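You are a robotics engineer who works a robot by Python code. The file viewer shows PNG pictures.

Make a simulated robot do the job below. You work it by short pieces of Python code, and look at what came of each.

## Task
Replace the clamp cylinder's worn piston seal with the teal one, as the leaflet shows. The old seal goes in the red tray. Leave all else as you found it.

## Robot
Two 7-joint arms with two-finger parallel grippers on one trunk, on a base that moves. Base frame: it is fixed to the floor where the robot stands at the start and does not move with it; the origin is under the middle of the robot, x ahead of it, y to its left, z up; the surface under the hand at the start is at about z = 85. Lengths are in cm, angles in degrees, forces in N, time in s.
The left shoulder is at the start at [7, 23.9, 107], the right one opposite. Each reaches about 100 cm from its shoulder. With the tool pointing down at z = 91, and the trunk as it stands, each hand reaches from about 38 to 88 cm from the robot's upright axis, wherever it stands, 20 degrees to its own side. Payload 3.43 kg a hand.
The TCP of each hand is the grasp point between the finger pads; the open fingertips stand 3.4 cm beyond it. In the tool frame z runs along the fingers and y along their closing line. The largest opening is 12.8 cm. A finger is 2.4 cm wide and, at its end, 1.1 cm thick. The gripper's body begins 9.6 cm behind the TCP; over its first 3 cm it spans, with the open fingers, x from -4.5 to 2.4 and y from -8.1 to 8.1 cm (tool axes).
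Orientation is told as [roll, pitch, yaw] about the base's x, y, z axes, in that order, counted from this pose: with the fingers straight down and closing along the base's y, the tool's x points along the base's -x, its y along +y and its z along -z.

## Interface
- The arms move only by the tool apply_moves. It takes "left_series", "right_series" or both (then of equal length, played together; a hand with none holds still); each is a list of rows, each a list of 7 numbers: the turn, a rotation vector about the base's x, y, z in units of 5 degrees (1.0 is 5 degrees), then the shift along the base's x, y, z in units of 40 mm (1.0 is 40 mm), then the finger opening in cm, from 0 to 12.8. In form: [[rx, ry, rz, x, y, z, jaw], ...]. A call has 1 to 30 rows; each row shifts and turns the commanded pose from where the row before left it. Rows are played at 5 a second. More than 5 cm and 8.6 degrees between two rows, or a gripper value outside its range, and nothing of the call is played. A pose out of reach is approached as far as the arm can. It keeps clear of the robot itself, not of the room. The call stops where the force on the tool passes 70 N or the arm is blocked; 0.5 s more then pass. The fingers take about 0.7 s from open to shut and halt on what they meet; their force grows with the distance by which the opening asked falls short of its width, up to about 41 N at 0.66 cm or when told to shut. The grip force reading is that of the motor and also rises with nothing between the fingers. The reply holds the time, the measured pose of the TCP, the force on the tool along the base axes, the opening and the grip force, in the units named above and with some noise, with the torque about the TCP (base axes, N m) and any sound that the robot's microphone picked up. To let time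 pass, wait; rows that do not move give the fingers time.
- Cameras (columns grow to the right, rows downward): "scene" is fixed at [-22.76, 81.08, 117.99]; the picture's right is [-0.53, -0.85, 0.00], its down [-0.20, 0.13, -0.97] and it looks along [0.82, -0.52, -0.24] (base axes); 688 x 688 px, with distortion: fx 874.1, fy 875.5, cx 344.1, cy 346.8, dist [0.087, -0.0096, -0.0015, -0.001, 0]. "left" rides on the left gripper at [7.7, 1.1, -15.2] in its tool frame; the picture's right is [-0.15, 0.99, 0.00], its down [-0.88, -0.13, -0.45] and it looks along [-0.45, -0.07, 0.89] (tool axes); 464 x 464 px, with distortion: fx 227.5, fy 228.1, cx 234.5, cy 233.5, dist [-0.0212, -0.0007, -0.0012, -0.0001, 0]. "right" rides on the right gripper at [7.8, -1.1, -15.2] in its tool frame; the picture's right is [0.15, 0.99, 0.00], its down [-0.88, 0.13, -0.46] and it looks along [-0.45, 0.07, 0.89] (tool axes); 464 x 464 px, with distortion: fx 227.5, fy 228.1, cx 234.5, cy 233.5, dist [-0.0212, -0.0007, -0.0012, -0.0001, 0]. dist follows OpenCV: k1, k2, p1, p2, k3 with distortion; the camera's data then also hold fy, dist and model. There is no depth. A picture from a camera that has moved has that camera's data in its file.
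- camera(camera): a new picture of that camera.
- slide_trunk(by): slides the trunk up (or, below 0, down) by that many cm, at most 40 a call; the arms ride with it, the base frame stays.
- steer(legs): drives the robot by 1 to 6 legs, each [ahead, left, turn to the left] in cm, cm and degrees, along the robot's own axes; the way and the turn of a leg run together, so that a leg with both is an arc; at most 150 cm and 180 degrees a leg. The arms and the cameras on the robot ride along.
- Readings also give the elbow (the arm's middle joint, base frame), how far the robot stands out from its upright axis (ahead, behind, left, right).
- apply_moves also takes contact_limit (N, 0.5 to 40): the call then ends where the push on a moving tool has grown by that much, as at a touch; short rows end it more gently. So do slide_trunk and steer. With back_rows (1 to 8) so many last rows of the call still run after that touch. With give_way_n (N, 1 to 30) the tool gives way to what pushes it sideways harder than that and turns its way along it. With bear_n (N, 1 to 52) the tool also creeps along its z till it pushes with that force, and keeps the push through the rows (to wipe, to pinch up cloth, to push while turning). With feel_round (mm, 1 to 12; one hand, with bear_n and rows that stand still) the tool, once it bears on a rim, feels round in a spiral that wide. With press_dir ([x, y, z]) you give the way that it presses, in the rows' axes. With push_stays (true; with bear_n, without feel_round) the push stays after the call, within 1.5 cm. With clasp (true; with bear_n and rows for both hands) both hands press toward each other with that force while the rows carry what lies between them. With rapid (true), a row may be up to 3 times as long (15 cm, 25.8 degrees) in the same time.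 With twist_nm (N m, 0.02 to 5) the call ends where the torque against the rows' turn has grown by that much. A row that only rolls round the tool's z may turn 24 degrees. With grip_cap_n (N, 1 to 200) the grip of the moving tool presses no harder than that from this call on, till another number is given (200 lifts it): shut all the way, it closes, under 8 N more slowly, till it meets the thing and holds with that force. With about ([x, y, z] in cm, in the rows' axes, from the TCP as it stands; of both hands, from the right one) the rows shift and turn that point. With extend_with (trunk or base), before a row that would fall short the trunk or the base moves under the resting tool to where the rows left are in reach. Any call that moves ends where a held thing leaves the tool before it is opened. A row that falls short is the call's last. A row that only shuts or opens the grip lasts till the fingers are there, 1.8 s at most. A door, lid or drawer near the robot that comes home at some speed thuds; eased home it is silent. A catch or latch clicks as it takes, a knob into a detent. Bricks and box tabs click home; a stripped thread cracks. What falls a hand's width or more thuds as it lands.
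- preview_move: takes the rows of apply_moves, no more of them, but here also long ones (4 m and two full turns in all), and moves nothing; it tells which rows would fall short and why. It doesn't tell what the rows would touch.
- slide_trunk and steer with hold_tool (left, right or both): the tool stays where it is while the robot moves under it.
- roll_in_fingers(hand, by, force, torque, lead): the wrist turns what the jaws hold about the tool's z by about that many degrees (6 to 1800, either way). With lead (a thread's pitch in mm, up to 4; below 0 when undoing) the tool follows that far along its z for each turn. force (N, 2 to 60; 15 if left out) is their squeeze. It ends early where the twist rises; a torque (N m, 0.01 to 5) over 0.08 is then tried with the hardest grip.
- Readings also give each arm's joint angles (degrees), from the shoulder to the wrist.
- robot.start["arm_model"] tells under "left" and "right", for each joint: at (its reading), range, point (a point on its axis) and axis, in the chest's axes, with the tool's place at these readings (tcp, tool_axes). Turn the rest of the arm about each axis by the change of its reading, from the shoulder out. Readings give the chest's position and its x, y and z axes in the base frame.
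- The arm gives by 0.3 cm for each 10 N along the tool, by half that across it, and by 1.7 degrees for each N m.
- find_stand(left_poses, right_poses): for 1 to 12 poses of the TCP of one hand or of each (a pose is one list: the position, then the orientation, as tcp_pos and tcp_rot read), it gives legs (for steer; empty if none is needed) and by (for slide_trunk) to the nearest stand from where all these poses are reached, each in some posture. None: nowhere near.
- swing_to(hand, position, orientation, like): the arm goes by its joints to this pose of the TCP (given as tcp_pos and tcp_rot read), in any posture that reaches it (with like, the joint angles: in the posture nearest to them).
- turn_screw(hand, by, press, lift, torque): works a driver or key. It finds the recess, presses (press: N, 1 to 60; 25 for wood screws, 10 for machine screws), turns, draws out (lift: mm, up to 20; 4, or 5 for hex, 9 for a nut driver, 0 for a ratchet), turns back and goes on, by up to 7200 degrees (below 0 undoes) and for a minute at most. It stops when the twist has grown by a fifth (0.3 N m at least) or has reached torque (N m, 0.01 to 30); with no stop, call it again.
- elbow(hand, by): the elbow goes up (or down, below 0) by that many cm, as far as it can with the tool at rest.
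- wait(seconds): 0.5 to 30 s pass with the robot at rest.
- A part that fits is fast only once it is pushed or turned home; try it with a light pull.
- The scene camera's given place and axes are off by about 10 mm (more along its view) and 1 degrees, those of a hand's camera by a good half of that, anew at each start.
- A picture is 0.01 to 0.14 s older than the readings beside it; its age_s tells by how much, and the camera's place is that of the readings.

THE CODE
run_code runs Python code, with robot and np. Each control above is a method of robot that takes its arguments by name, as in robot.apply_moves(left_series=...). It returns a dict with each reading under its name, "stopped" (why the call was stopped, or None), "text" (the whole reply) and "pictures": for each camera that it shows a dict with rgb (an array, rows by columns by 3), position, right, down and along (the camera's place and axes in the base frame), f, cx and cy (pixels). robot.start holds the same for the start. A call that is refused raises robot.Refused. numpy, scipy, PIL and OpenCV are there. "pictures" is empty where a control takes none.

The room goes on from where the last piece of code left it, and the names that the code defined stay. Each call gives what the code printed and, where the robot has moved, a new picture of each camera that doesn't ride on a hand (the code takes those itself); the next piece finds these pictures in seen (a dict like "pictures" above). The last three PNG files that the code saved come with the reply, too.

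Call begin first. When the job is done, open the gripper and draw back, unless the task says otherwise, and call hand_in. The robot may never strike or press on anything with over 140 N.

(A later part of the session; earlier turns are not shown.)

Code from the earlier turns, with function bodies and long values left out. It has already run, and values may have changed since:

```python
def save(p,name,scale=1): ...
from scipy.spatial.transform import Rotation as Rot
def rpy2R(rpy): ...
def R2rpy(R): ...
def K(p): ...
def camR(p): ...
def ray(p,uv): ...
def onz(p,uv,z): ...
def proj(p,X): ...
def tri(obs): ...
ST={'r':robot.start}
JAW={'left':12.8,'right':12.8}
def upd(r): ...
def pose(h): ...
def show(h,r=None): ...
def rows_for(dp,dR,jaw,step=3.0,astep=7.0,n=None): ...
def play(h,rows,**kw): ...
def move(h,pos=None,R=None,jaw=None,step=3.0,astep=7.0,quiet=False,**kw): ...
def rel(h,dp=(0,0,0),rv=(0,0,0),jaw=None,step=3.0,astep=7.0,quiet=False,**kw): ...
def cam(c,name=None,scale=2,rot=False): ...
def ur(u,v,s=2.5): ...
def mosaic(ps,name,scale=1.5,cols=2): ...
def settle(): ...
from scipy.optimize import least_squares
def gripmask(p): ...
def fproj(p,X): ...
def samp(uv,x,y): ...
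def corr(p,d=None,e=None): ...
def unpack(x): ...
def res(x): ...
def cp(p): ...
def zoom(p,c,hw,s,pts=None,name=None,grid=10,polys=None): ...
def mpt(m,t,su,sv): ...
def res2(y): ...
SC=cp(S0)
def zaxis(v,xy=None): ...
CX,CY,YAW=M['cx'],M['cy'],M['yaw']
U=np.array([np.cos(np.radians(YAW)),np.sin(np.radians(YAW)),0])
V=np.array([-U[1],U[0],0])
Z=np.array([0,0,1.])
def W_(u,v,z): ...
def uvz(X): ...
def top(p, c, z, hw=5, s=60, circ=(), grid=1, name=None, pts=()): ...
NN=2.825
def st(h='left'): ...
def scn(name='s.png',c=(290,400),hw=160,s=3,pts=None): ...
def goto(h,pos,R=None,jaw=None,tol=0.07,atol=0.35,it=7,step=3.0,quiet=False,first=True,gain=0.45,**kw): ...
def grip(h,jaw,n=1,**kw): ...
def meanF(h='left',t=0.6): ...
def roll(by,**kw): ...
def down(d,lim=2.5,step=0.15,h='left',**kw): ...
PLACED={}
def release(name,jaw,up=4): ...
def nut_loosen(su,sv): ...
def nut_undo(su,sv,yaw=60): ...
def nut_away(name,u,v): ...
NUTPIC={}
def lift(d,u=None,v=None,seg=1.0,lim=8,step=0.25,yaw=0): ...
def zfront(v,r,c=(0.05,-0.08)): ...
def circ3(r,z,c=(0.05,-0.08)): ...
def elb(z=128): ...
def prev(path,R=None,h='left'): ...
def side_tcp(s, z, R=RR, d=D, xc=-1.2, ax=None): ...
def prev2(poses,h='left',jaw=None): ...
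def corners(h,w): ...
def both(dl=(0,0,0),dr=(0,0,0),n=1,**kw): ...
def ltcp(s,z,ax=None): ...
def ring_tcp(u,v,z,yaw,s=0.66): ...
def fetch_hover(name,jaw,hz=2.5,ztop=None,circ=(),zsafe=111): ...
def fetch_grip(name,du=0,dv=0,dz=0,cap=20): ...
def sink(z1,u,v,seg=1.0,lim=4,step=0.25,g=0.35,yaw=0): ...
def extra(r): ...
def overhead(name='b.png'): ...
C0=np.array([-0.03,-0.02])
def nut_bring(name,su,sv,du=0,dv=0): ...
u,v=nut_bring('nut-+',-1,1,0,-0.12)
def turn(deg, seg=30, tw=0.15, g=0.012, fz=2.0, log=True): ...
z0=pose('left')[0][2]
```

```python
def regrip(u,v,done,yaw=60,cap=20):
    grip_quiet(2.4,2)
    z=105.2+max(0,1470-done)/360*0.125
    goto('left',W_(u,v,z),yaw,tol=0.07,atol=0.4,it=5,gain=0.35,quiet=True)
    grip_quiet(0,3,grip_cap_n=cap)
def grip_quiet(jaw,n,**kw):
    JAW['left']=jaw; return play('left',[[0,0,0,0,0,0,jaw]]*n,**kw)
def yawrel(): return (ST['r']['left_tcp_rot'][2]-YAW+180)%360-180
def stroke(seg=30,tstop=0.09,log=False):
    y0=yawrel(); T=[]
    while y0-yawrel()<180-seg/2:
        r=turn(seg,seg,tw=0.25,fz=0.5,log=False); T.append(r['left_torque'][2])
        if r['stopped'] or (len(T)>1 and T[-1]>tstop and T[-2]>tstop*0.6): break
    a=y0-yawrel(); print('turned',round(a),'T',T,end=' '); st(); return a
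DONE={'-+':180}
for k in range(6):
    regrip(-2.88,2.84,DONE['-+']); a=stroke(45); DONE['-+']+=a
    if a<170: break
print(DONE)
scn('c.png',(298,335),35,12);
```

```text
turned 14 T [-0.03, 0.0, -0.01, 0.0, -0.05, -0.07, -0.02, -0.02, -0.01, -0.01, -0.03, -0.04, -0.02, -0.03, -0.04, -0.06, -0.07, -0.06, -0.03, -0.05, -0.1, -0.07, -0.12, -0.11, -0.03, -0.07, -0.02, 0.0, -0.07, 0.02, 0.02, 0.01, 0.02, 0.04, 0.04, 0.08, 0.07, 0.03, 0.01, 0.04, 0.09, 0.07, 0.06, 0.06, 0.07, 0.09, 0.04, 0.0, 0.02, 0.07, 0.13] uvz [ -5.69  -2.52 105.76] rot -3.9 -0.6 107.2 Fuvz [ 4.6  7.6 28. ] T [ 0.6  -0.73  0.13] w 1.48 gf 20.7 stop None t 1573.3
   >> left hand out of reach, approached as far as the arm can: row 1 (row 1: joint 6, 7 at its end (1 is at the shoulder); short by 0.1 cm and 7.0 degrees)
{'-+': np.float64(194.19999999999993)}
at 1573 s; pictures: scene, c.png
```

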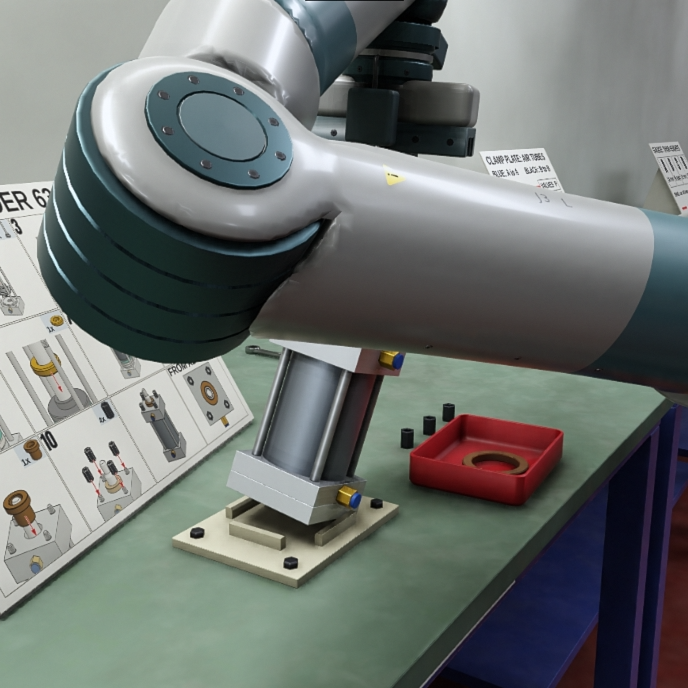

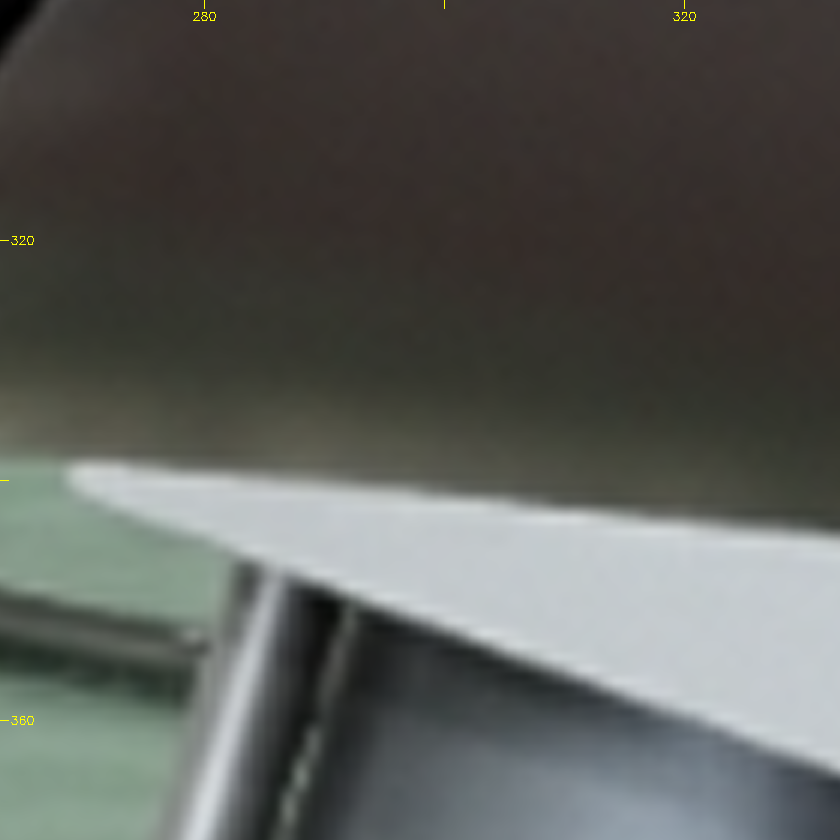

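```python
print(ST['r']['text'])
PS=cam('scene'); zoom(PS,(305,440),130,4,name='a.png',grid=20)
PL=cam('left',name='b.png')
PR=cam('right',name='c.png',rot=True)
```

```text
time_s: 1573.3
left_tcp_pos: [30.59, 43.2, 105.76]
left_tcp_rot: [-3.9, -0.6, 131.8]
left_contact_force: [1.0, 8.8, 28.0]
left_torque: [0.85, -0.41, 0.13]
left_grip_width: 1.48
left_finger_force: 20.7
left_joint angles: [-23.0, 98.4, 68.1, 132.9, 125.1, -116.0, -171.8]
left_elbow: [11.52, 65.81, 113.39]
left hand out of reach, approached as far as the arm can: row 1 (row 1: joint 6, 7 at its end (1 is at the shoulder); short by 0.1 cm and 7.0 degrees)
right_tcp_pos: [44.9, -30.32, 115.09]
right_tcp_rot: [-0.4, 0.0, -0.1]
right_contact_force: [0.6, 0.1, 0.2]
right_torque: [-0.01, 0.0, 0.01]
right_grip_width: 7.18
right_finger_force: 0.1
right_joint angles: [135.4, 52.6, -95.2, 107.9, -53.2, 110.2, -119.2]
right_elbow: [27.35, -55.96, 125.37]
left joints allow a turn about the tool's z of: [0.0, -360.0]
trunk travel left (down, up): [-53.2, 40.8]
robot x, y, heading: [-0.03, 0.01, -0.4]
stands out: [50.3, 29.9, 73.5, 63.5]
chest position: [0.16, -0.09, 105.21]
chest axes: [[1.0, 0.0001, -0.0012], [-0.0001, 1.0, 0.0001], [0.0012, -0.0001, 1.0]]
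at 1573 s; pictures: a.png, b.png, c.png
```

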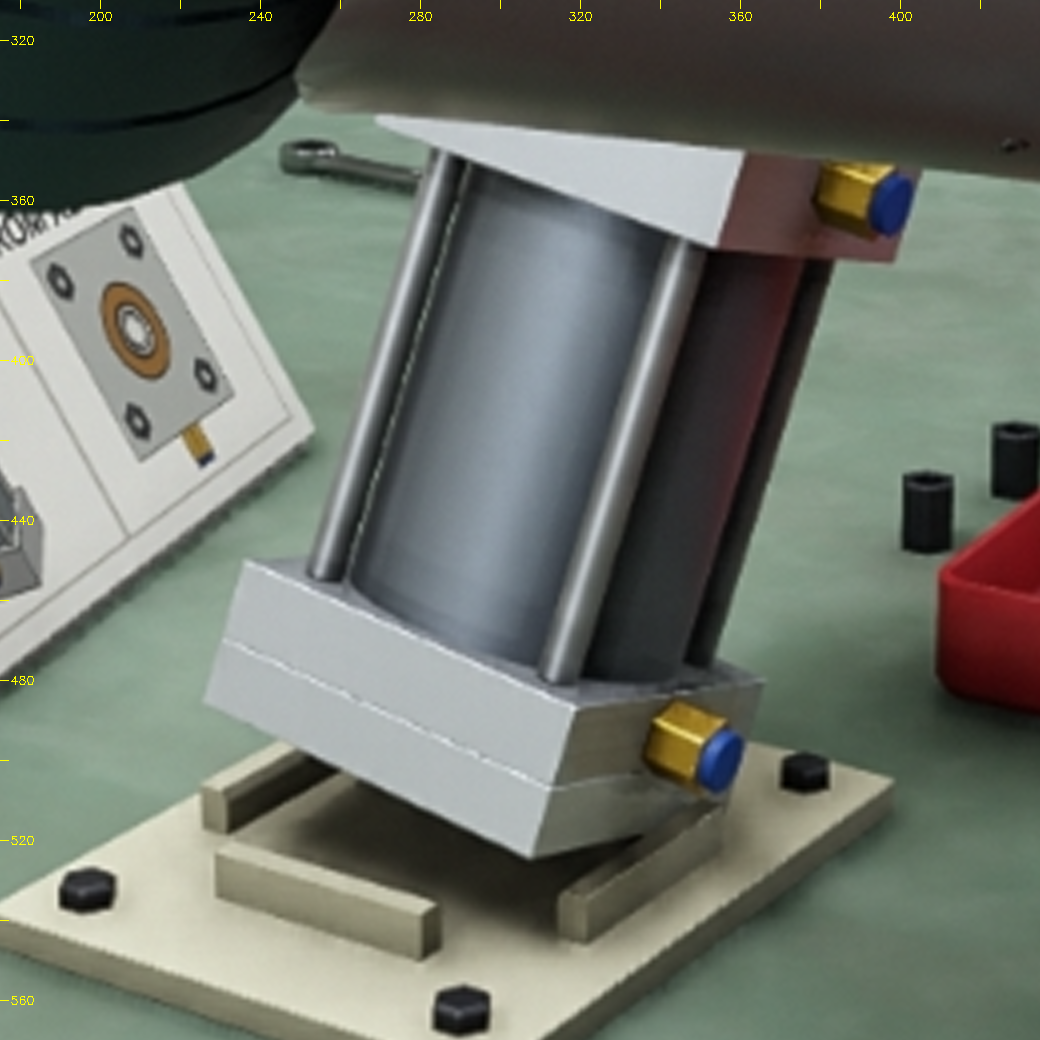

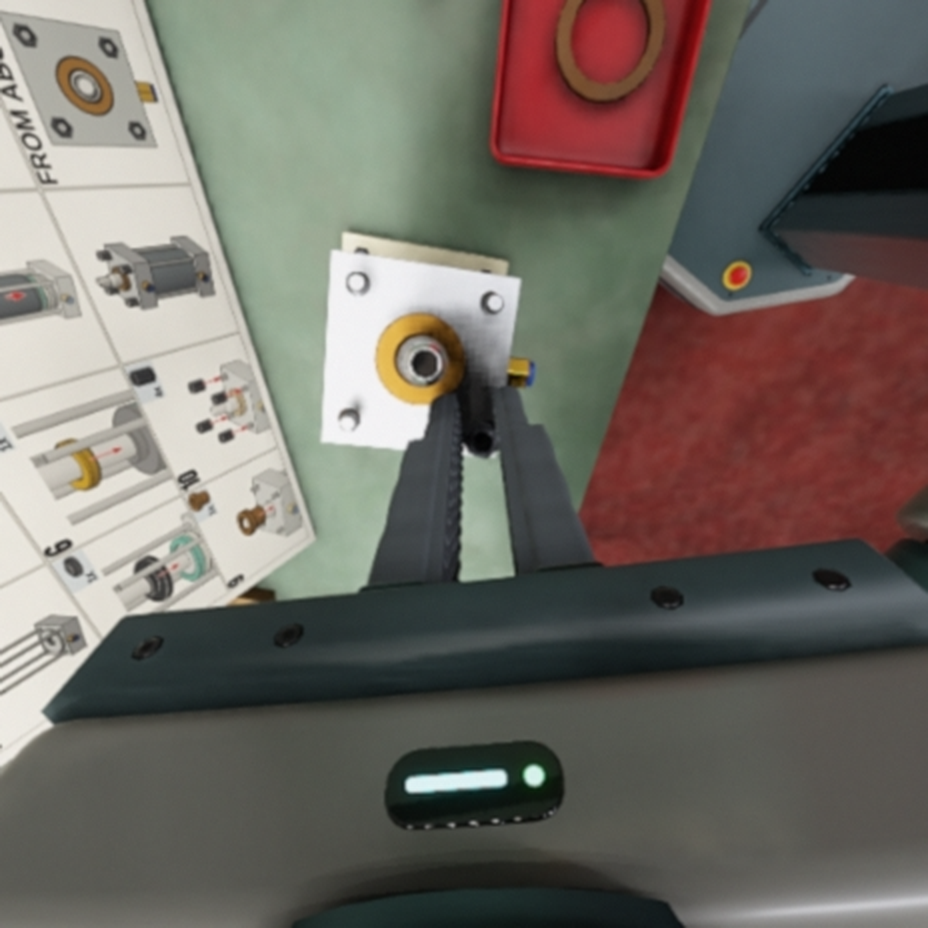

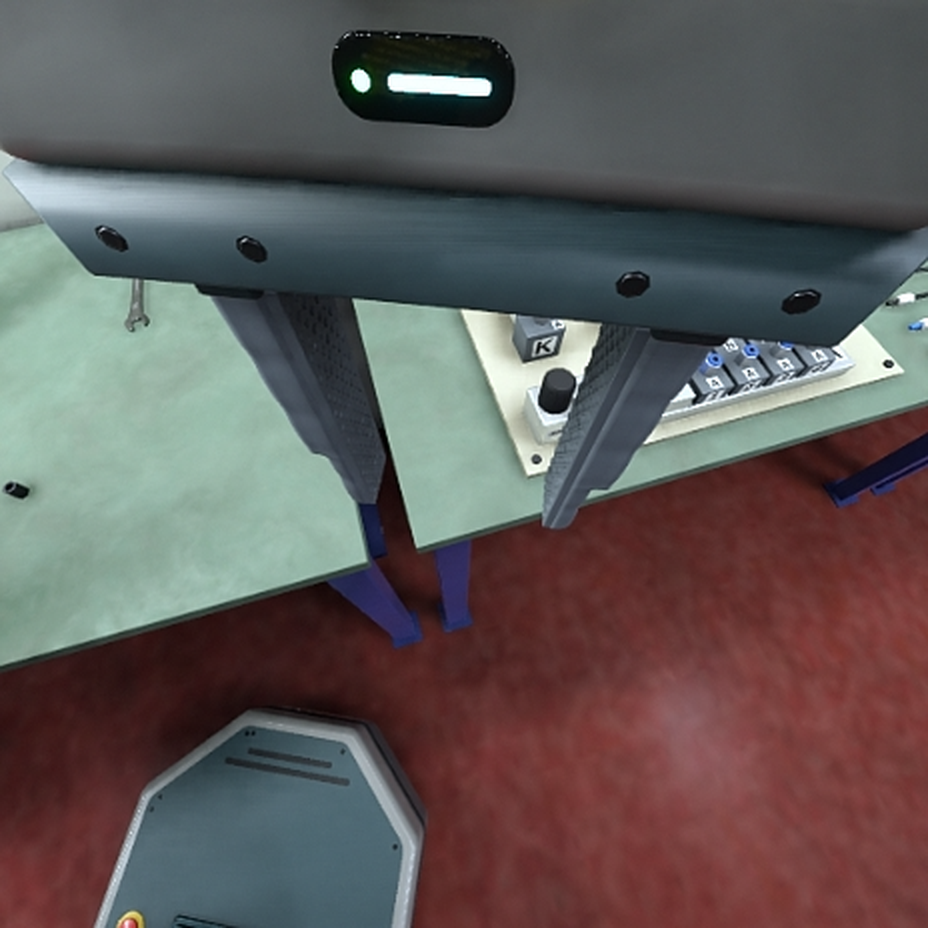

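```python
def cylpt(su,sv,z,h=4.0): return np.array([su*h,sv*h,z-85.8])
ob=[(SC,cylpt(-1,1,88.81),(318.5,487)),(SC,cylpt(1,1,88.81),(236.5,450.3)),(SC,cylpt(-1,-1,88.81),(366.3,480.3)),
(SC,cylpt(-1,1,85.8),(308.3,524.3)),(SC,cylpt(1,1,85.8),(226.3,484.5)),(SC,cylpt(-1,1,97.82),(354.5,372)),(SC,cylpt(-1,-1,97.82),(398.5,375.5)),(SC,cylpt(1,1,97.82),(269,340.5)),
(cp(PL),cylpt(1,-1,100.77),(165.3,124.8)),(cp(PL),cylpt(-1,-1,100.77),(260.3,138.8)),(cp(PL),cylpt(1,1,100.77),(160.3,220.3))]
B=np.array([U,V,Z]).T
def cw(x,P): return x[3:]+Rot.from_rotvec(x[:3],degrees=True).apply(P)   # in uvz
def fitc(ob,x0):
    s_=least_squares(lambda x:np.concatenate([fproj(q,W_(*cw(x,P)))-uv for q,P,uv in ob]),x0); print(s_.x,np.abs(s_.fun).max()); return s_.x
XC=fitc(ob,[15,-8,0,-0.5,-0.5,87.5])
for su in(-1,1):
    for sv in(-1,1): print(su,sv,cw(XC,cylpt(su,sv,85.8)))
print('nut bottom',cw(XC,cylpt(-1,1,101.2,NN)),'nut top',cw(XC,cylpt(-1,1,103.05,NN)))
print([uvz(c) for c in corners('left',1.48)])
Ri=Rot.from_rotvec(XC[:3],degrees=True).inv()
print('finger corners in cylinder frame',[Ri.apply(uvz(c)-XC[3:])+[0,0,85.8] for c in corners('left',1.48)])
zoom(PL,(238,205),40,10,name='b.png');
```

```text
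[16.23 -9.51  1.54 -0.15 -0.14 87.56] 0.9322430999743574
-1 -1 [-3.89 -3.99 85.79]
-1 1 [-4.29  3.69 88.  ]
1 -1 [ 4.   -3.96 87.12]
1 1 [ 3.6   3.71 89.33]
nut bottom [ -5.52  -1.75 102.45] nut top [ -5.82  -2.27 104.2 ]
[array([ -5.13,  -1.05, 102.43]), array([ -6.54,  -1.48, 102.33]), array([ -4.42,  -3.34, 102.41]), array([ -5.83,  -3.78, 102.31])]
finger corners in cylinder frame [array([ -2.44,   3.48, 100.93]), array([ -3.85,   3.1 , 101.18]), array([ -1.75,   1.23, 101.43]), array([ -3.16,   0.86, 101.68])]
at 1573 s; pictures: b.png
```

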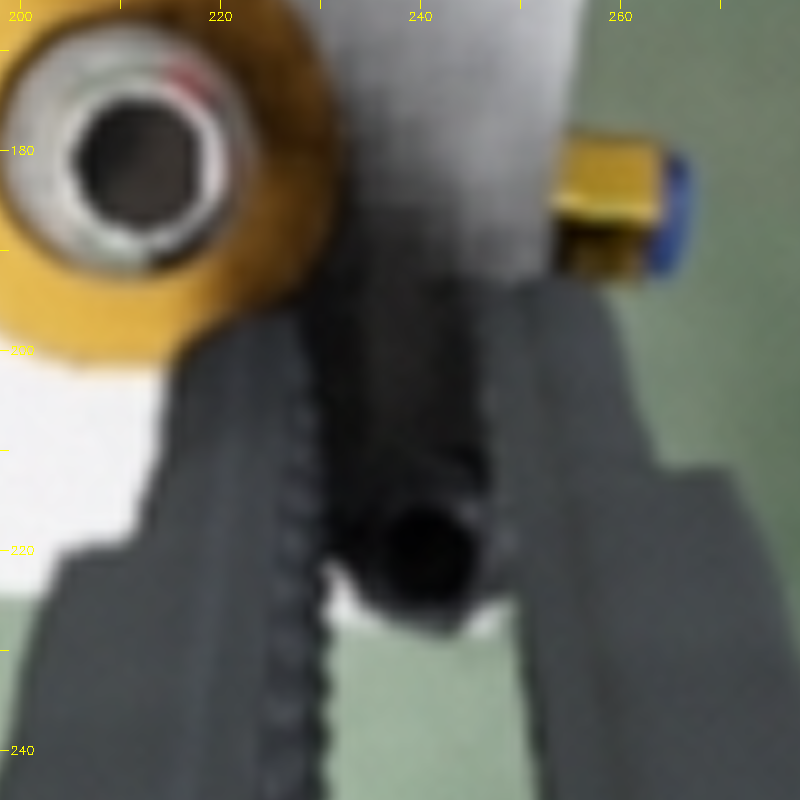

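```python
def Fuv():
    F=np.array(ST['r']['left_contact_force']); return np.array([F@U,F@V,F[2]])
def short(r): return 'out of reach' in r['text']
for i in range(4):
    dz=min(0.2,max(0,(Fuv()[2]-7)*0.03))
    r=rel('left',dz*Z+0.03*V+0.015*U,(0,0,2.5),quiet=True); st(); print(r['left_joint angles'])
    if r['stopped'] or short(r): break
scn('a.png',(305,440),130,4);
```

```text
uvz [ -5.68  -2.54 105.76] rot -3.8 -0.1 108.4 Fuvz [ 5.3  5.6 23.6] T [ 0.44 -0.85 -0.33] w 1.47 gf 21.5 stop None t 1573.9
[-22.7, 98.3, 68.0, 132.9, 125.1, -115.9, -170.3]
uvz [ -5.61  -2.58 105.8 ] rot -3.7 0.0 111.0 Fuvz [ 5.3  3.2 18.8] T [ 0.23 -0.84 -0.22] w 1.47 gf 21.3 stop None t 1574.7
[-22.4, 98.3, 67.6, 132.8, 125.2, -115.9, -167.9]
uvz [ -5.63  -2.52 105.79] rot -3.8 0.2 113.6 Fuvz [ 5.5  3.  13.8] T [ 0.22 -0.86 -0.29] w 1.47 gf 21.9 stop None t 1575.3
[-22.1, 98.2, 67.4, 132.9, 125.2, -115.9, -165.2]
uvz [ -5.59  -2.55 105.71] rot -3.7 0.3 115.9 Fuvz [6.5 2.1 7.4] T [ 0.19 -0.8  -0.36] w 1.48 gf 22.0 stop None t 1576.0
[-21.8, 98.2, 67.2, 132.8, 125.3, -115.9, -163.1]
at 1576 s; pictures: scene, a.png
```

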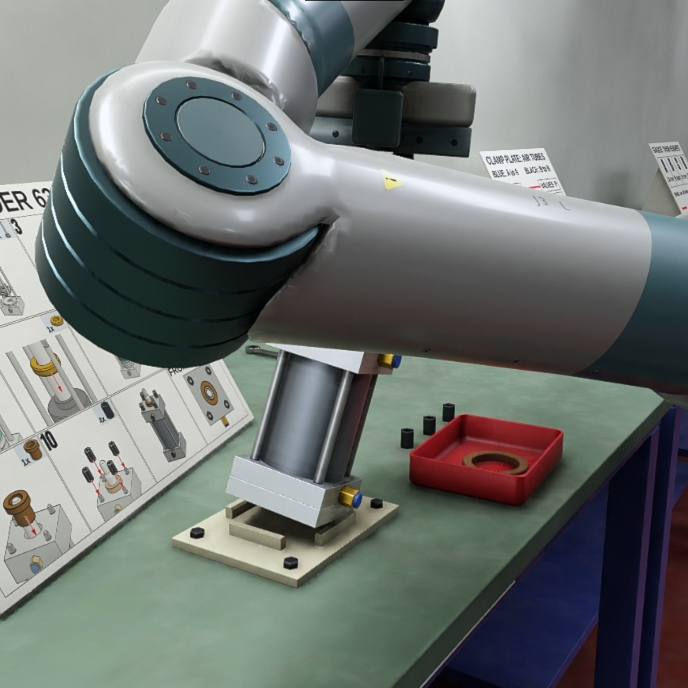

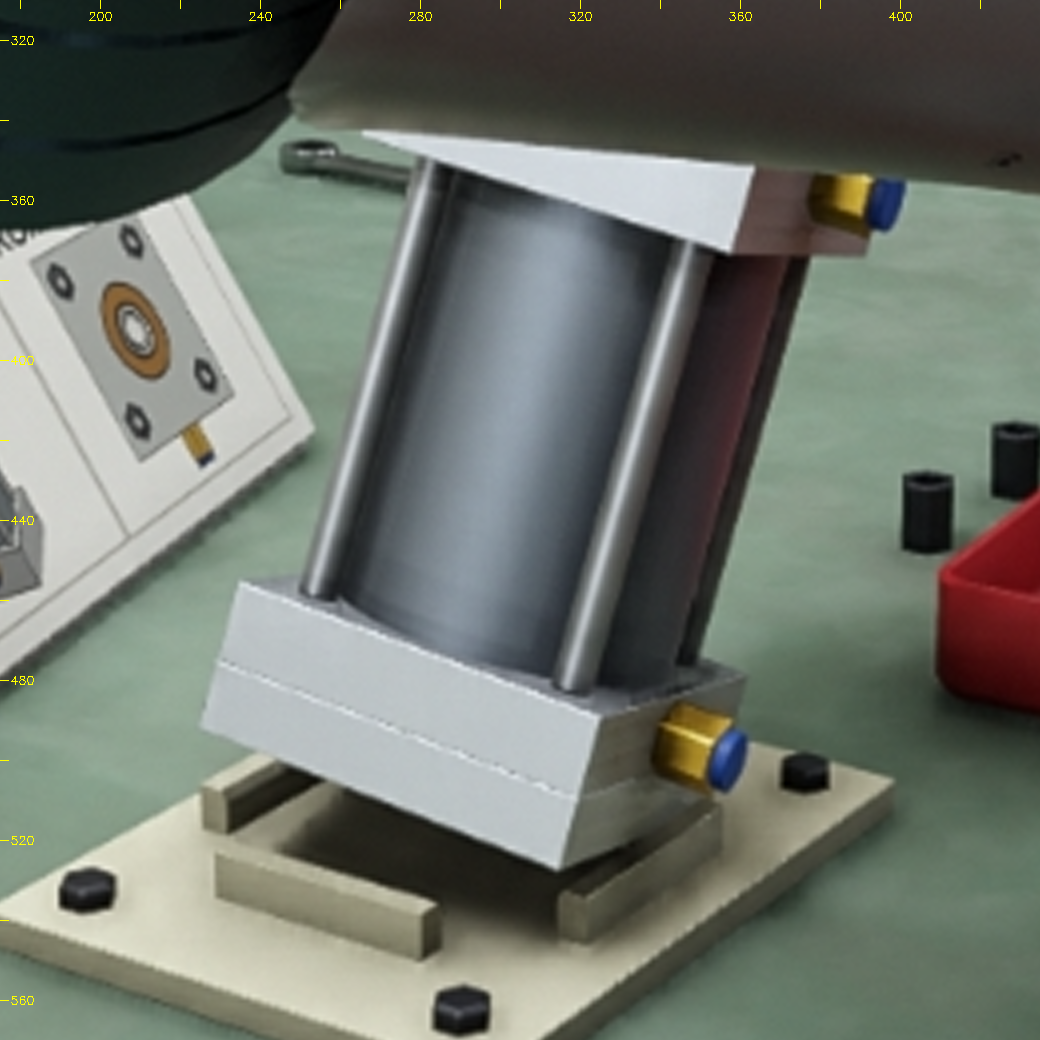

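```python
PL=cam('left'); PS=cam('scene')
def cyl_overlay(x,name_s='a.png',name_l='b.png',PS=None,PL=None):
    polys=lambda q:[fproj(q,np.array([W_(*cw(x,cylpt(a,b,z))) for a,b in[(-1,-1),(-1,1),(1,1),(1,-1)]])) for z in(85.8,88.81,97.82,100.77)]
    if PS is not None: zoom(PS,(305,440),130,4,name=name_s,grid=20,polys=polys(SC))
    if PL is not None: zoom(PL,(215,180),80,6,name=name_l,polys=polys(cp(PL))[3:])
f=lambda x,y:(175+x/4,310+y/4)
ob=[(SC,cylpt(-1,1,88.81),f(599,716)),(SC,cylpt(1,1,88.81),f(241,583)),(SC,cylpt(-1,-1,88.81),f(746,677)),
(SC,cylpt(-1,1,85.8),f(558,870)),(SC,cylpt(1,1,85.8),f(201,724)),(SC,cylpt(-1,1,97.82),f(732,253)),(SC,cylpt(-1,-1,97.82),f(866,254)),(SC,cylpt(1,1,97.82),f(358,132))]
XC=fitc(ob,XC)
for su in(-1,1):
    for sv in(-1,1): print(su,sv,cw(XC,cylpt(su,sv,85.8)))
print('nut',cw(XC,cylpt(-1,1,102.3,NN)))
cyl_overlay(XC,PS=PS,PL=PL)
```

```text
[15.98 -8.76  8.59 -0.25  0.29 87.52] 1.0548497608048137
-1 -1 [-3.49 -4.01 85.79]
-1 1 [-4.83  3.59 87.88]
1 -1 [ 4.33 -3.01 87.15]
1 1 [ 2.98  4.6  89.24]
nut [ -5.62  -2.08 103.45]
at 1576 s; pictures: a.png, b.png
```

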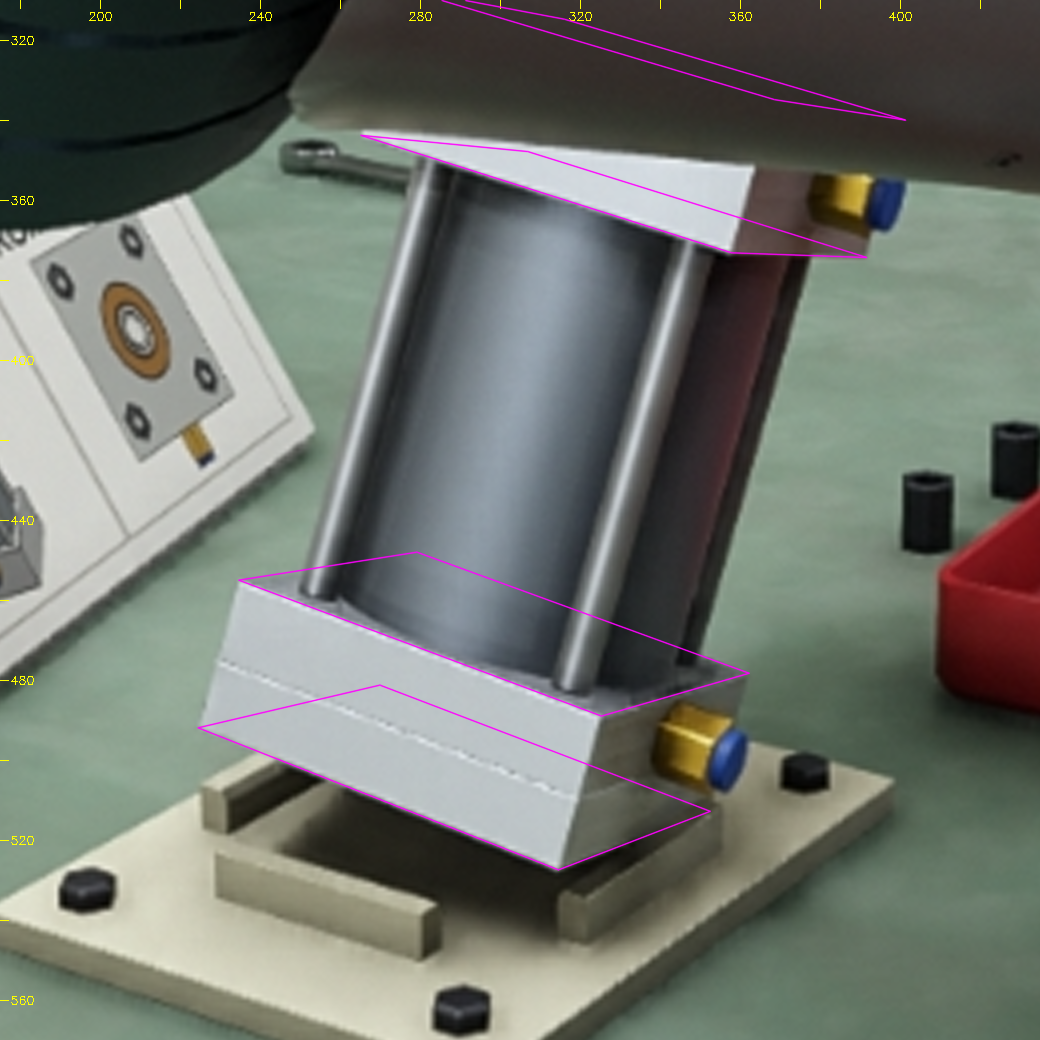

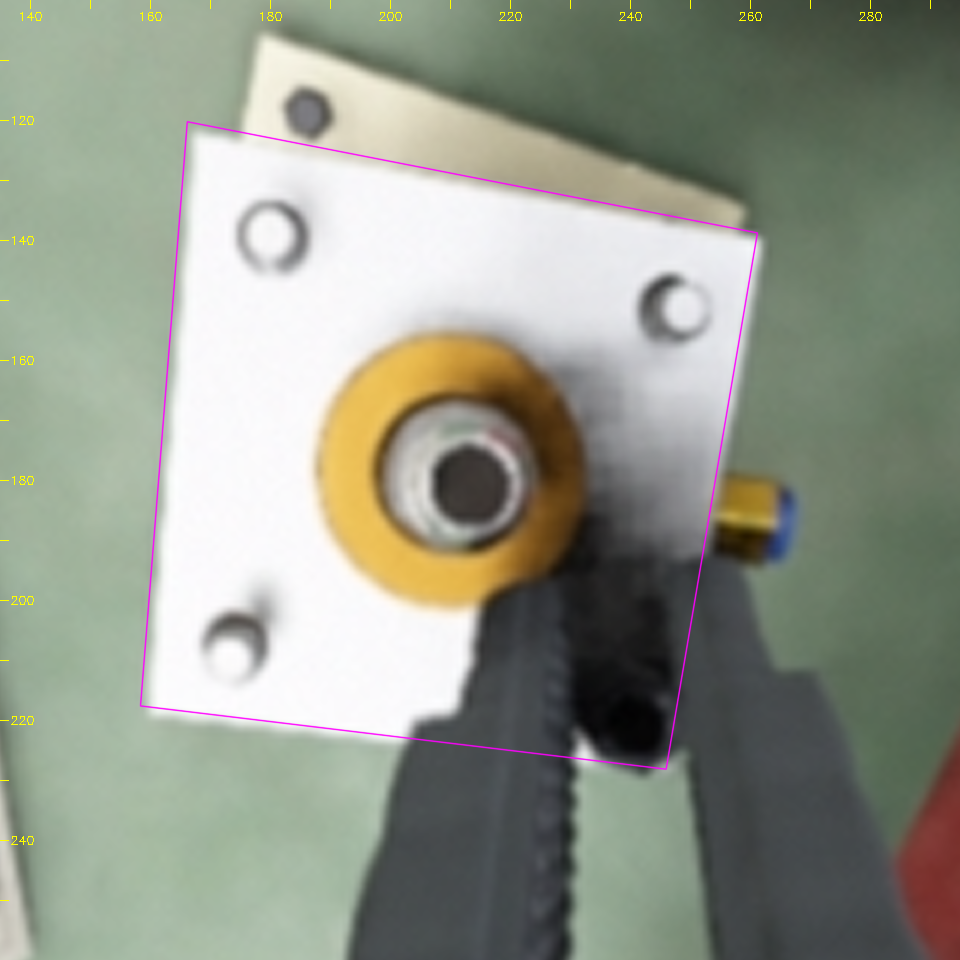

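```python
P,Rc=pose('left')
for dy in [-6,-8,-10]:
    rows=[]
    rows+=rows_for(0.3*V+0.15*U,Rot.from_rotvec([0,0,dy],degrees=True).as_matrix(),0,n=3)
    rows+=rows_for(2.6*U+4.6*V-0.9*Z,np.eye(3),0,n=6)
    print(dy,robot.preview_move(left_series=[[float(x) for x in r_] for r_ in rows])['text'])
    rows=rows_for(2.75*U+4.9*V-0.9*Z,Rot.from_rotvec([0,0,dy],degrees=True).as_matrix(),0,n=8)
    print(dy,'gradual',robot.preview_move(left_series=[[float(x) for x in r_] for r_ in rows])['text'])
```

```text
-6 left hand would fall short: row 5, 6, 7, 8, 9 (row 5: joint 6, 7 at its end (1 is at the shoulder); short by 0.8 cm and 0.0 degrees; another posture of the arm reaches the last pose; with extend_with the robot looks for a place from which the rows are in reach)
-6 gradual left hand would fall short: row 5, 6, 7, 8 (row 5: joint 6, 7 at its end (1 is at the shoulder); short by 0.9 cm and 1.0 degrees; another posture of the arm reaches the last pose; with extend_with the robot looks for a place from which the rows are in reach)
-8 left hand would fall short: row 4, 5, 6, 7, 8, 9 (row 4: joint 6, 7 at its end (1 is at the shoulder); short by 0.7 cm and 0.0 degrees; another posture of the arm reaches the last pose; with extend_with the robot looks for a place from which the rows are in reach)
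-8 gradual left hand would fall short: row 4, 5, 6, 7, 8 (row 4: joint 6, 7 at its end (1 is at the shoulder); short by 0.5 cm and 1.0 degrees; another posture of the arm reaches the last pose; with extend_with the robot looks for a place from which the rows are in reach)
-10 left hand would fall short: row 4, 5, 6, 7, 8, 9 (row 4: joint 6, 7 at its end (1 is at the shoulder); short by 0.8 cm and 0.0 degrees; another posture of the arm reaches the last pose; with extend_with the robot looks for a place from which the rows are in reach)
-10 gradual left hand would fall short: row 4, 5, 6, 7, 8 (row 4: joint 6, 7 at its end (1 is at the shoulder); short by 0.7 cm and 1.0 degrees; another posture of the arm reaches the last pose; with extend_with the robot looks for a place from which the rows are in reach)
at 1576 s; pictures: scene
```

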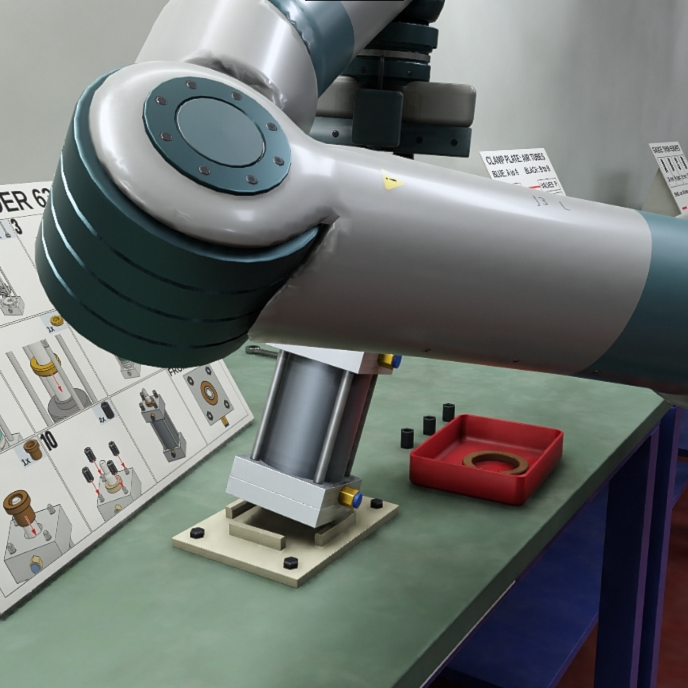

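```python
AM=robot.start['arm_model']['left']
def fk(q,chest):
    R=np.eye(3);t=np.zeros(3);pts=[]
    for i in range(7):
        a=np.array(AM['axis'][i]);a=a/np.linalg.norm(a);p=np.array(AM['point'][i])
        Rj=Rot.from_rotvec(a*(q[i]-AM['at'][i]),degrees=True).as_matrix()
        pts.append(R@p+t+chest)
        t=R@(p-Rj@p)+t; R=R@Rj
    return R@np.array(AM['tcp'])+t+chest, R@np.array(AM['tool_axes']).T, pts
q0=np.array(ST['r']['left_joint angles']);ch=np.array(ST['r']['chest position'])
X_,R_,pts=fk(q0,ch);print(X_,R2rpy(R_),pts[3],pose('left')[0],ST['r']['left_tcp_rot'])
lo,hi=np.array(AM['range']).T
def ik(X,R,chest,q,j6):
    def f(q):
        x,r,_=fk(q,chest); return np.r_[x-X,Rot.from_matrix(r@R.T).as_rotvec(degrees=True)*.3,(q[5]-j6)*.3]
    s_=least_squares(f,q); return s_.x,np.abs(s_.fun).max()
Rf=Rot.from_rotvec([0,0,-8],degrees=True).as_matrix()@Rc
for dz in [-10,0,6,12,18,24]:
    for X in [P,P+2.75*U+4.9*V-0.9*Z]:
        q=q0.copy()
        for k in np.linspace(0,1,6): q,e=ik(P+(X-P)*k,Rf,ch+[0,0,dz*k],q,-114)
        print(dz,q.round(0),round(e,2),fk(q,ch+[0,0,dz])[2][3].round(0))
```

```text
[ 30.38  42.98 106.11] [ -3.98   0.56 140.47] [ 11.48  65.7  113.43] [ 30.69  43.21 105.71] [-3.7, 0.3, 140.5]
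-10 [   5.  111.   42.  120.  132. -114. -181.] 0.0 [  8.  63. 113.]
-10 [  18.  111.   23.  116.  126. -114. -193.] 0.0 [  5.  63. 112.]
0 [ -12.   98.   56.  133.  124. -114. -173.] 0.0 [ 11.  66. 114.]
0 [  33.   98.    5.  128.  118. -114. -187.] 0.0 [  6.  66. 113.]
6 [ -69.   92.  107.  139.  118. -114. -171.] 0.0 [ 11.  66. 114.]
6 [  93.   94.  -59.  133.  111. -114. -185.] 0.0 [  6.  67. 113.]
12 [-166.   96.  197.  143.  109. -114. -171.] 0.0 [ 11.  66. 115.]
12 [ 145.   99. -116.  137.  103. -114. -185.] 0.0 [  6.  67. 114.]
18 [-181.  103.  205.  146.   99. -114. -173.] 0.0 [ 10.  66. 115.]
18 [ -25.   74.   47.  140.   93. -114. -188.] 0.0 [  5.  66. 114.]
24 [-189.  110.  203.  147.   86. -114. -177.] 0.0 [  8.  64. 116.]
24 [ -22.   67.   37.  140.   82. -114. -192.] 0.0 [  4.  64. 114.]
at 1576 s; pictures: none, as the robot has not moved
```

```python
Xf=P+2.75*U+4.9*V-0.9*Z
ax_=(0.87*U-0.49*V)
for tilt in [0,5,10,15]:
    Rt=Rot.from_rotvec(ax_*tilt,degrees=True).as_matrix()@Rf
    for X in [P,Xf]:
        q=q0.copy()
        for k in np.linspace(0,1,6): q,e=ik(P+(X-P)*k,Rot.from_rotvec(ax_*tilt*k,degrees=True).as_matrix()@Rf,ch,q,-114)
        print('tilt',tilt,q.round(0),round(e,2),fk(q,ch)[2][3].round(0))
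for mv in [(0,6),(0,10),(0,14),(3,10)]:
    for X in [P,Xf]:
        q=q0.copy()
        for k in np.linspace(0,1,8): q,e=ik(P+(X-P)*k,Rf,ch+k*(mv[0]*U+mv[1]*V),q,-114)
        print('base',mv,q.round(0),round(e,2),fk(q,ch+(mv[0]*U+mv[1]*V))[2][3].round(0))
```

```text
tilt 0 [ -12.   98.   56.  133.  124. -114. -173.] 0.0 [ 11.  66. 114.]
tilt 0 [  33.   98.    5.  128.  118. -114. -187.] 0.0 [  6.  66. 113.]
tilt 5 [ -11.  101.   53.  135.  123. -114. -172.] 0.0 [ 11.  65. 116.]
tilt 5 [  25.  100.   12.  130.  115. -114. -185.] 0.0 [  6.  66. 114.]
tilt 10 [ -11.  104.   52.  137.  121. -114. -171.] 0.0 [ 11.  65. 118.]
tilt 10 [  20.  102.   17.  133.  113. -114. -184.] 0.0 [  7.  65. 116.]
tilt 15 [ -11.  107.   51.  139.  119. -114. -169.] 0.0 [ 12.  64. 120.]
tilt 15 [  15.  104.   21.  135.  111. -114. -182.] 0.0 [  7.  65. 117.]
base (0, 6) [ -56.  106.  101.  134.  126. -114. -160.] 0.0 [ 16.  70. 114.]
base (0, 6) [ -34.   99.   74.  130.  120. -114. -174.] 0.0 [ 11.  71. 113.]
base (0, 10) [ -66.  113.  111.  134.  126. -114. -152.] 0.0 [ 20.  71. 114.]
base (0, 10) [ -57.  104.   98.  131.  121. -114. -166.] 0.0 [ 14.  74. 113.]
base (0, 14) [ -71.  120.  116.  133.  125. -114. -146.] 0.0 [ 23.  72. 115.]
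base (0, 14) [ -67.  111.  108.  131.  121. -114. -159.] 0.0 [ 17.  75. 114.]
base (3, 10) [ -68.  114.  117.  138.  131. -114. -146.] 0.0 [ 23.  72. 114.]
base (3, 10) [ -57.  104.  101.  135.  125. -114. -161.] 0.0 [ 16.  75. 113.]
at 1576 s; pictures: none, as the robot has not moved
```

```python
r=robot.wait(seconds=0.5)
print(r['text'])
```

```text
time_s: 1576.5
left_tcp_pos: [30.67, 43.2, 105.71]
left_tcp_rot: [-3.7, 0.3, 140.6]
left_contact_force: [4.7, 4.0, 8.4]
left_mean force: [4.85, 4.29, 8.82]
left_torque: [0.5, -0.6, -0.32]
left_grip_width: 1.48
left_finger_force: 21.9
left_joint angles: [-21.8, 98.2, 67.2, 132.9, 125.3, -115.9, -162.9]
left_elbow: [11.41, 65.91, 113.2]
right_tcp_pos: [44.89, -30.33, 115.08]
right_tcp_rot: [-0.4, 0.0, -0.1]
right_contact_force: [0.1, 0.5, 0.1]
right_mean force: [-0.15, 0.07, -0.16]
right_torque: [-0.03, -0.01, 0.03]
right_grip_width: 7.18
right_finger_force: 0.0
right_joint angles: [135.5, 52.7, -95.2, 108.0, -53.1, 110.2, -119.1]
right_elbow: [27.15, -56.11, 125.57]
trunk travel left (down, up): [-53.2, 40.8]
robot x, y, heading: [-0.03, 0.01, -0.4]
stands out: [50.4, 29.9, 73.6, 63.5]
chest position: [0.27, -0.01, 105.28]
chest axes: [[1.0, 0.0, -0.0026], [0.0, 1.0, -0.0005], [0.0026, 0.0005, 1.0]]
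at 1576 s; pictures: scene
```

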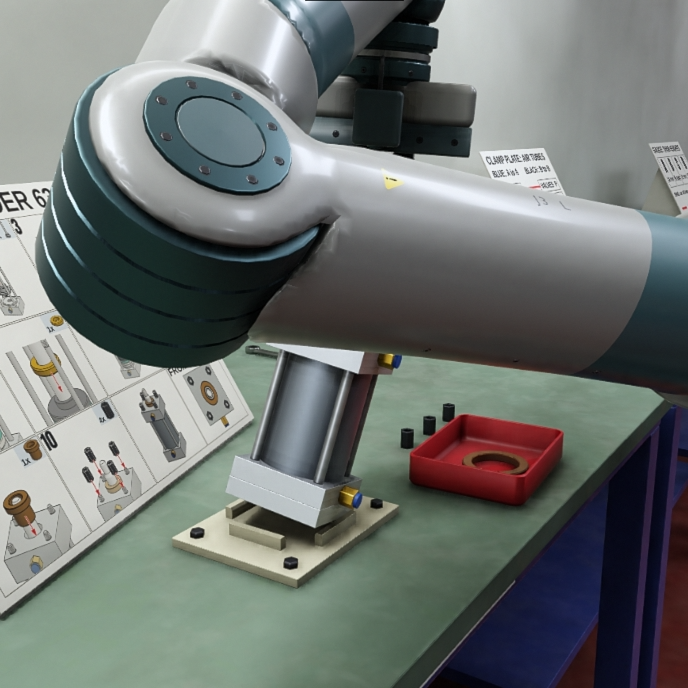

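```python
PS=cam('scene'); PL=cam('left','c.png')
print(XC)
cyl_overlay(XC,PS=PS,PL=PL)
st()
print(AM['range'])
```

```text
[15.98 -8.76  8.59 -0.25  0.29 87.52]
uvz [ -5.59  -2.55 105.71] rot -3.7 0.3 115.9 Fuvz [6.5 2.1 7.4] T [ 0.19 -0.8  -0.36] w 1.48 gf 22.0 stop None t 1576.0
[[-66.0, 170.0], [-23.0, 147.0], [-147.0, 147.0], [2.0, 144.0], [-164.0, 164.0], [-115.0, 115.0], [-172.0, 172.0]]
at 1576 s; pictures: c.png, a.png, b.png
```

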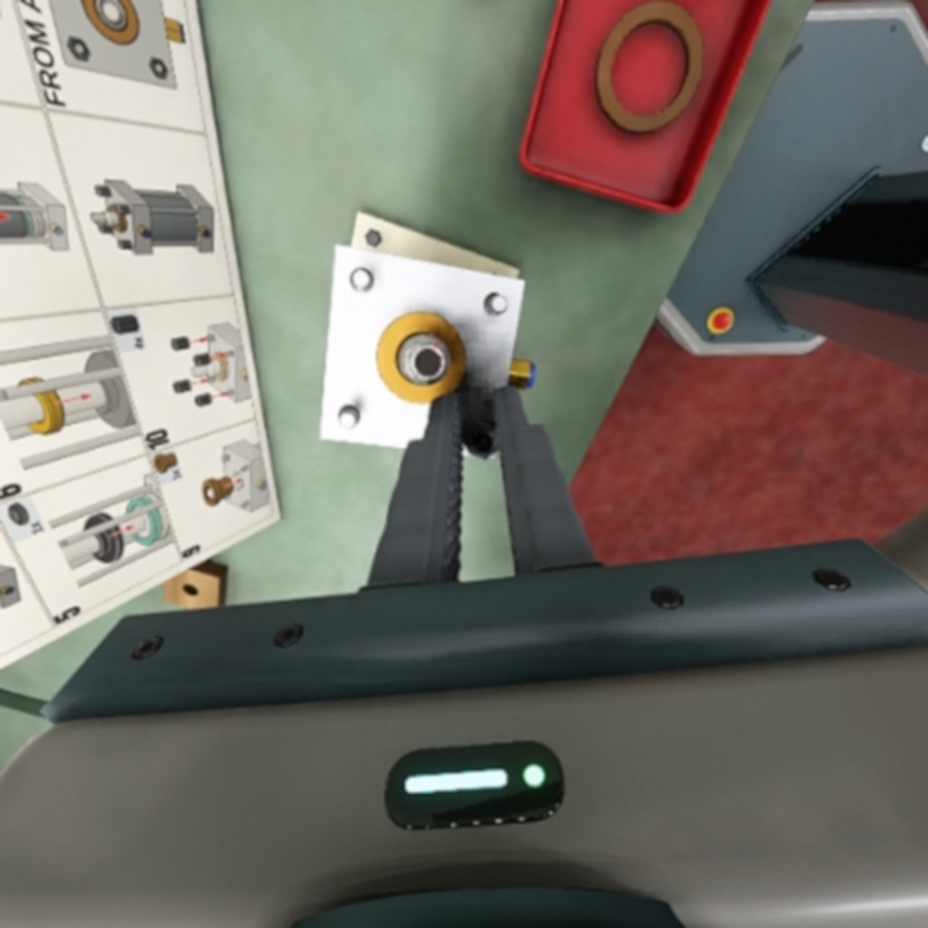

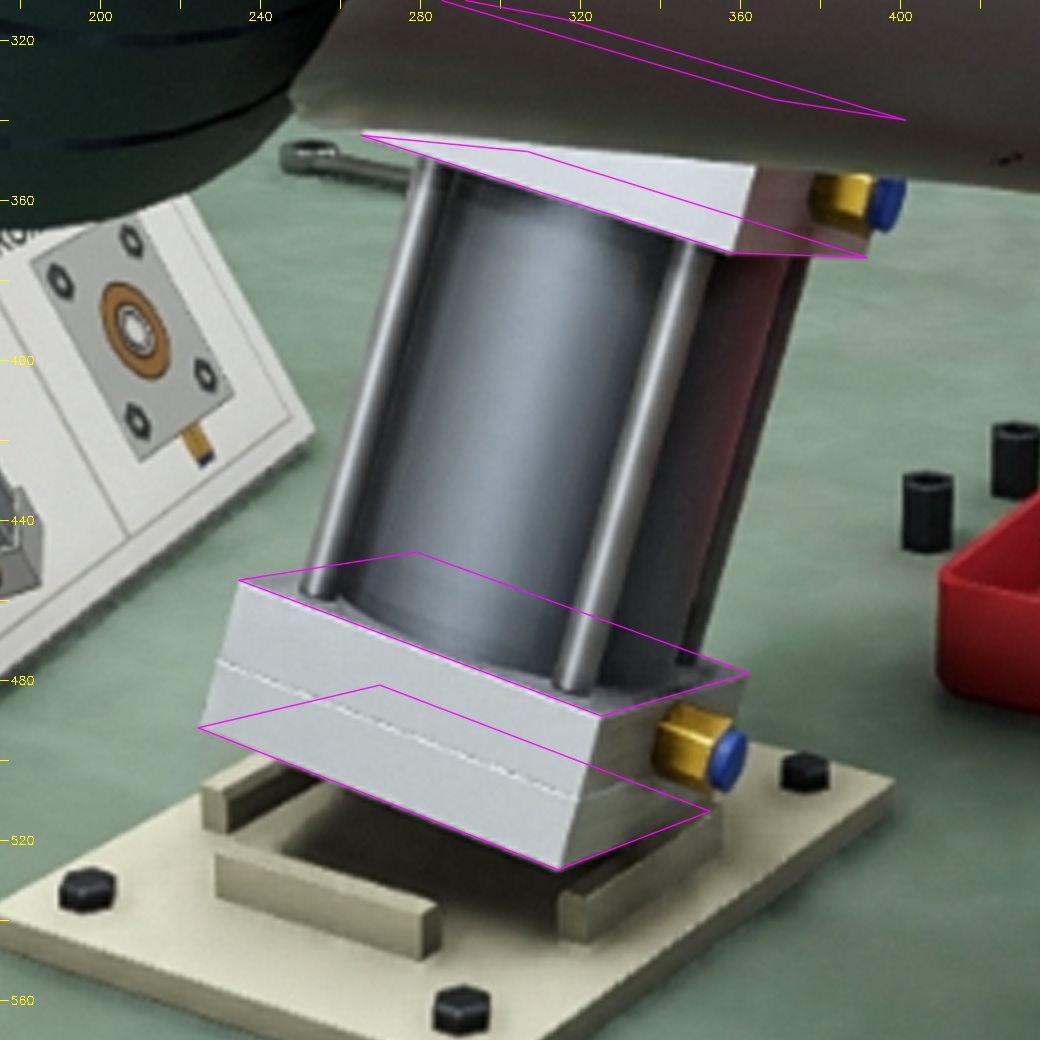

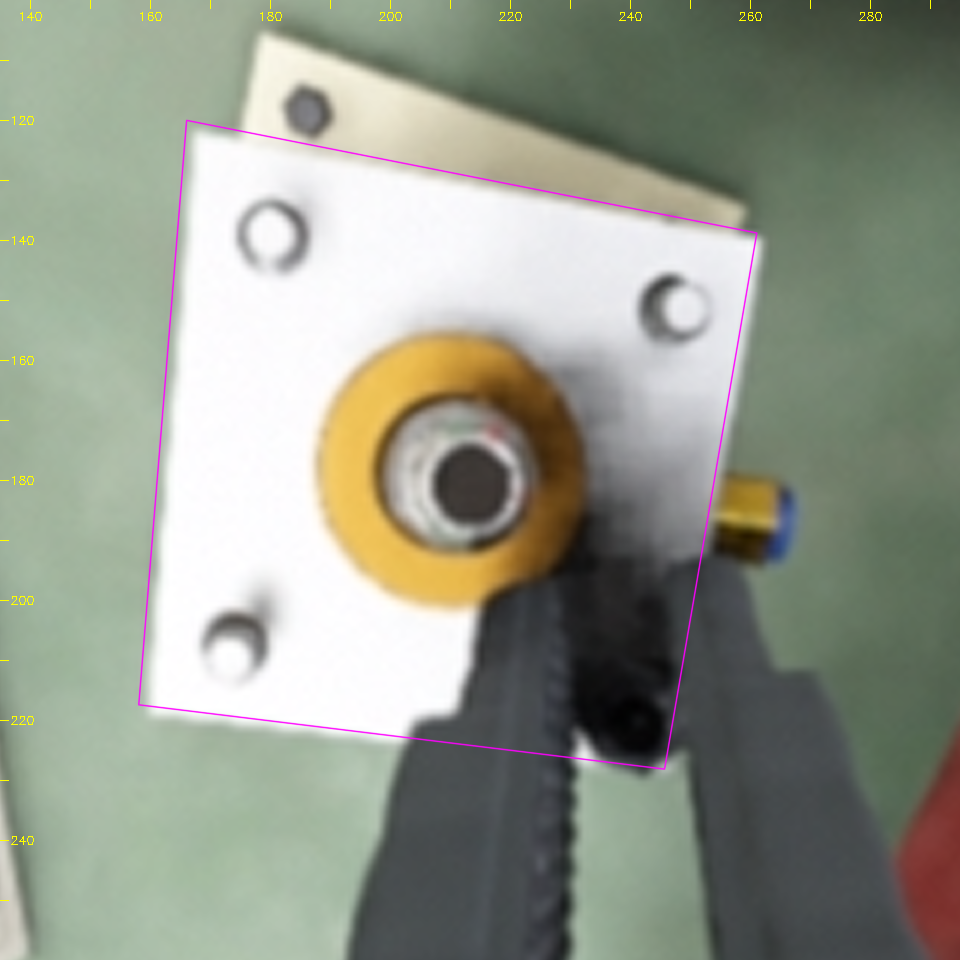

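```python
r=ST['r']; q0=np.array(r['left_joint angles']); ch=np.array(r['chest position']); X0,R0=pose('left')
rng=np.array(AM['range'])
def Rz_(a): return Rot.from_euler('z',a,degrees=True).as_matrix()
def best(X,R,q,b,turn,cz):
    # express in the moved robot's frame; maximise min joint margin over the swivel
    Xr=Rz_(-turn)@(X-np.r_[b[:2],0]); Rr=Rz_(-turn)@R; c=np.array([ch[0],ch[1],cz])
    out=[]; qq=q.copy()
    for j6 in np.arange(-116,-95,2.0):
        qq,e=ik(Xr,Rr,c,qq,j6)
        if e<0.05: out.append((np.min(np.minimum(qq-rng[:,0],rng[:,1]-qq)),qq.copy()))
    if not out: return -99,q
    return max(out,key=lambda t:t[0])
Xe=W_(-2.83,2.83,105.0); Re=rpy2R([0,0,YAW+115.9-9])
for du,dv,tn in [(0,0,0),(0,6,0),(0,10,0),(0,14,0),(0,10,10),(0,10,-10),(0,14,-10),(0,14,10),(-4,14,0),(-4,18,0),(0,18,-10),(0,0,-10),(0,0,-20),(0,6,-15)]:
    b=du*U+dv*V
    m0,qa=best(X0,R0,q0,b,tn,ch[2]); m1,qb=best(Xe,Re,qa,b,tn,ch[2])
    print((du,dv,tn),round(m0,1),qa.round(0),round(m1,1),qb.round(0))
```

```text
(0, 0, 0) 4.0 [   4.  102.   36.  133.  124. -110. -168.] 19.0 [ 25. 119.  -6. 123. 125. -96. -62.]
(0, 6, 0) 10.3 [ -21.  108.   59.  134.  126. -104. -160.] 18.3 [ 10. 116.  13. 126. 127. -96. -50.]
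(0, 10, 0) 10.4 [ -39.  112.   78.  134.  126. -104. -152.] 17.5 [ -4. 115.  29. 127. 127. -96. -43.]
(0, 14, 0) 11.3 [ -46.  118.   84.  133.  125. -102. -147.] 17.4 [-18. 116.  45. 127. 128. -96. -36.]
(0, 10, 10) 15.0 [ -50.  124.   86.  128.  122. -100. -156.] 19.0 [-33. 121.  59. 121. 125. -96. -43.]
(0, 10, -10) 6.3 [  -4.  103.   48.  138.  130. -108. -150.] 13.7 [ 30. 119.  -6. 130. 129. -96. -46.]
(0, 14, -10) 6.7 [ -34.  107.   78.  137.  130. -108. -142.] 13.0 [ 18. 116.   9. 131. 130. -96. -38.]
(0, 14, 10) 16.7 [ -49.  130.   84.  127.  122.  -96. -153.] 19.0 [-42. 125.  68. 121. 125. -96. -36.]
(-4, 14, 0) 15.9 [ -37.  119.   70.  127.  122.  -98. -156.] 19.0 [-22. 117.  45. 120. 125. -96. -41.]
(-4, 18, 0) 18.4 [ -42.  124.   74.  126.  122.  -96. -152.] 19.0 [-32. 120.  56. 120. 125. -96. -35.]
(0, 18, -10) 7.8 [ -45.  113.   88.  136.  129. -106. -137.] 13.1 [  -4.  110.   36.  131.  129. -100.  -27.]
(0, 0, -10) 1.3 [  60.  109.  -17.  135.  127. -112. -171.] 17.6 [ 47. 129. -30. 126. 126. -96. -67.]
(0, 0, -20) -251.2 [ 421.  140. -394.  136.  128.  -96. -191.] -255.7 [ 426.  136. -403.  126.  123. -106.  -67.]
(0, 6, -15) 5.7 [  50.  115.  -10.  138.  130. -104. -165.] 14.1 [ 48. 130. -28. 130. 128. -96. -57.]
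at 1576 s; pictures: none, as the robot has not moved
```

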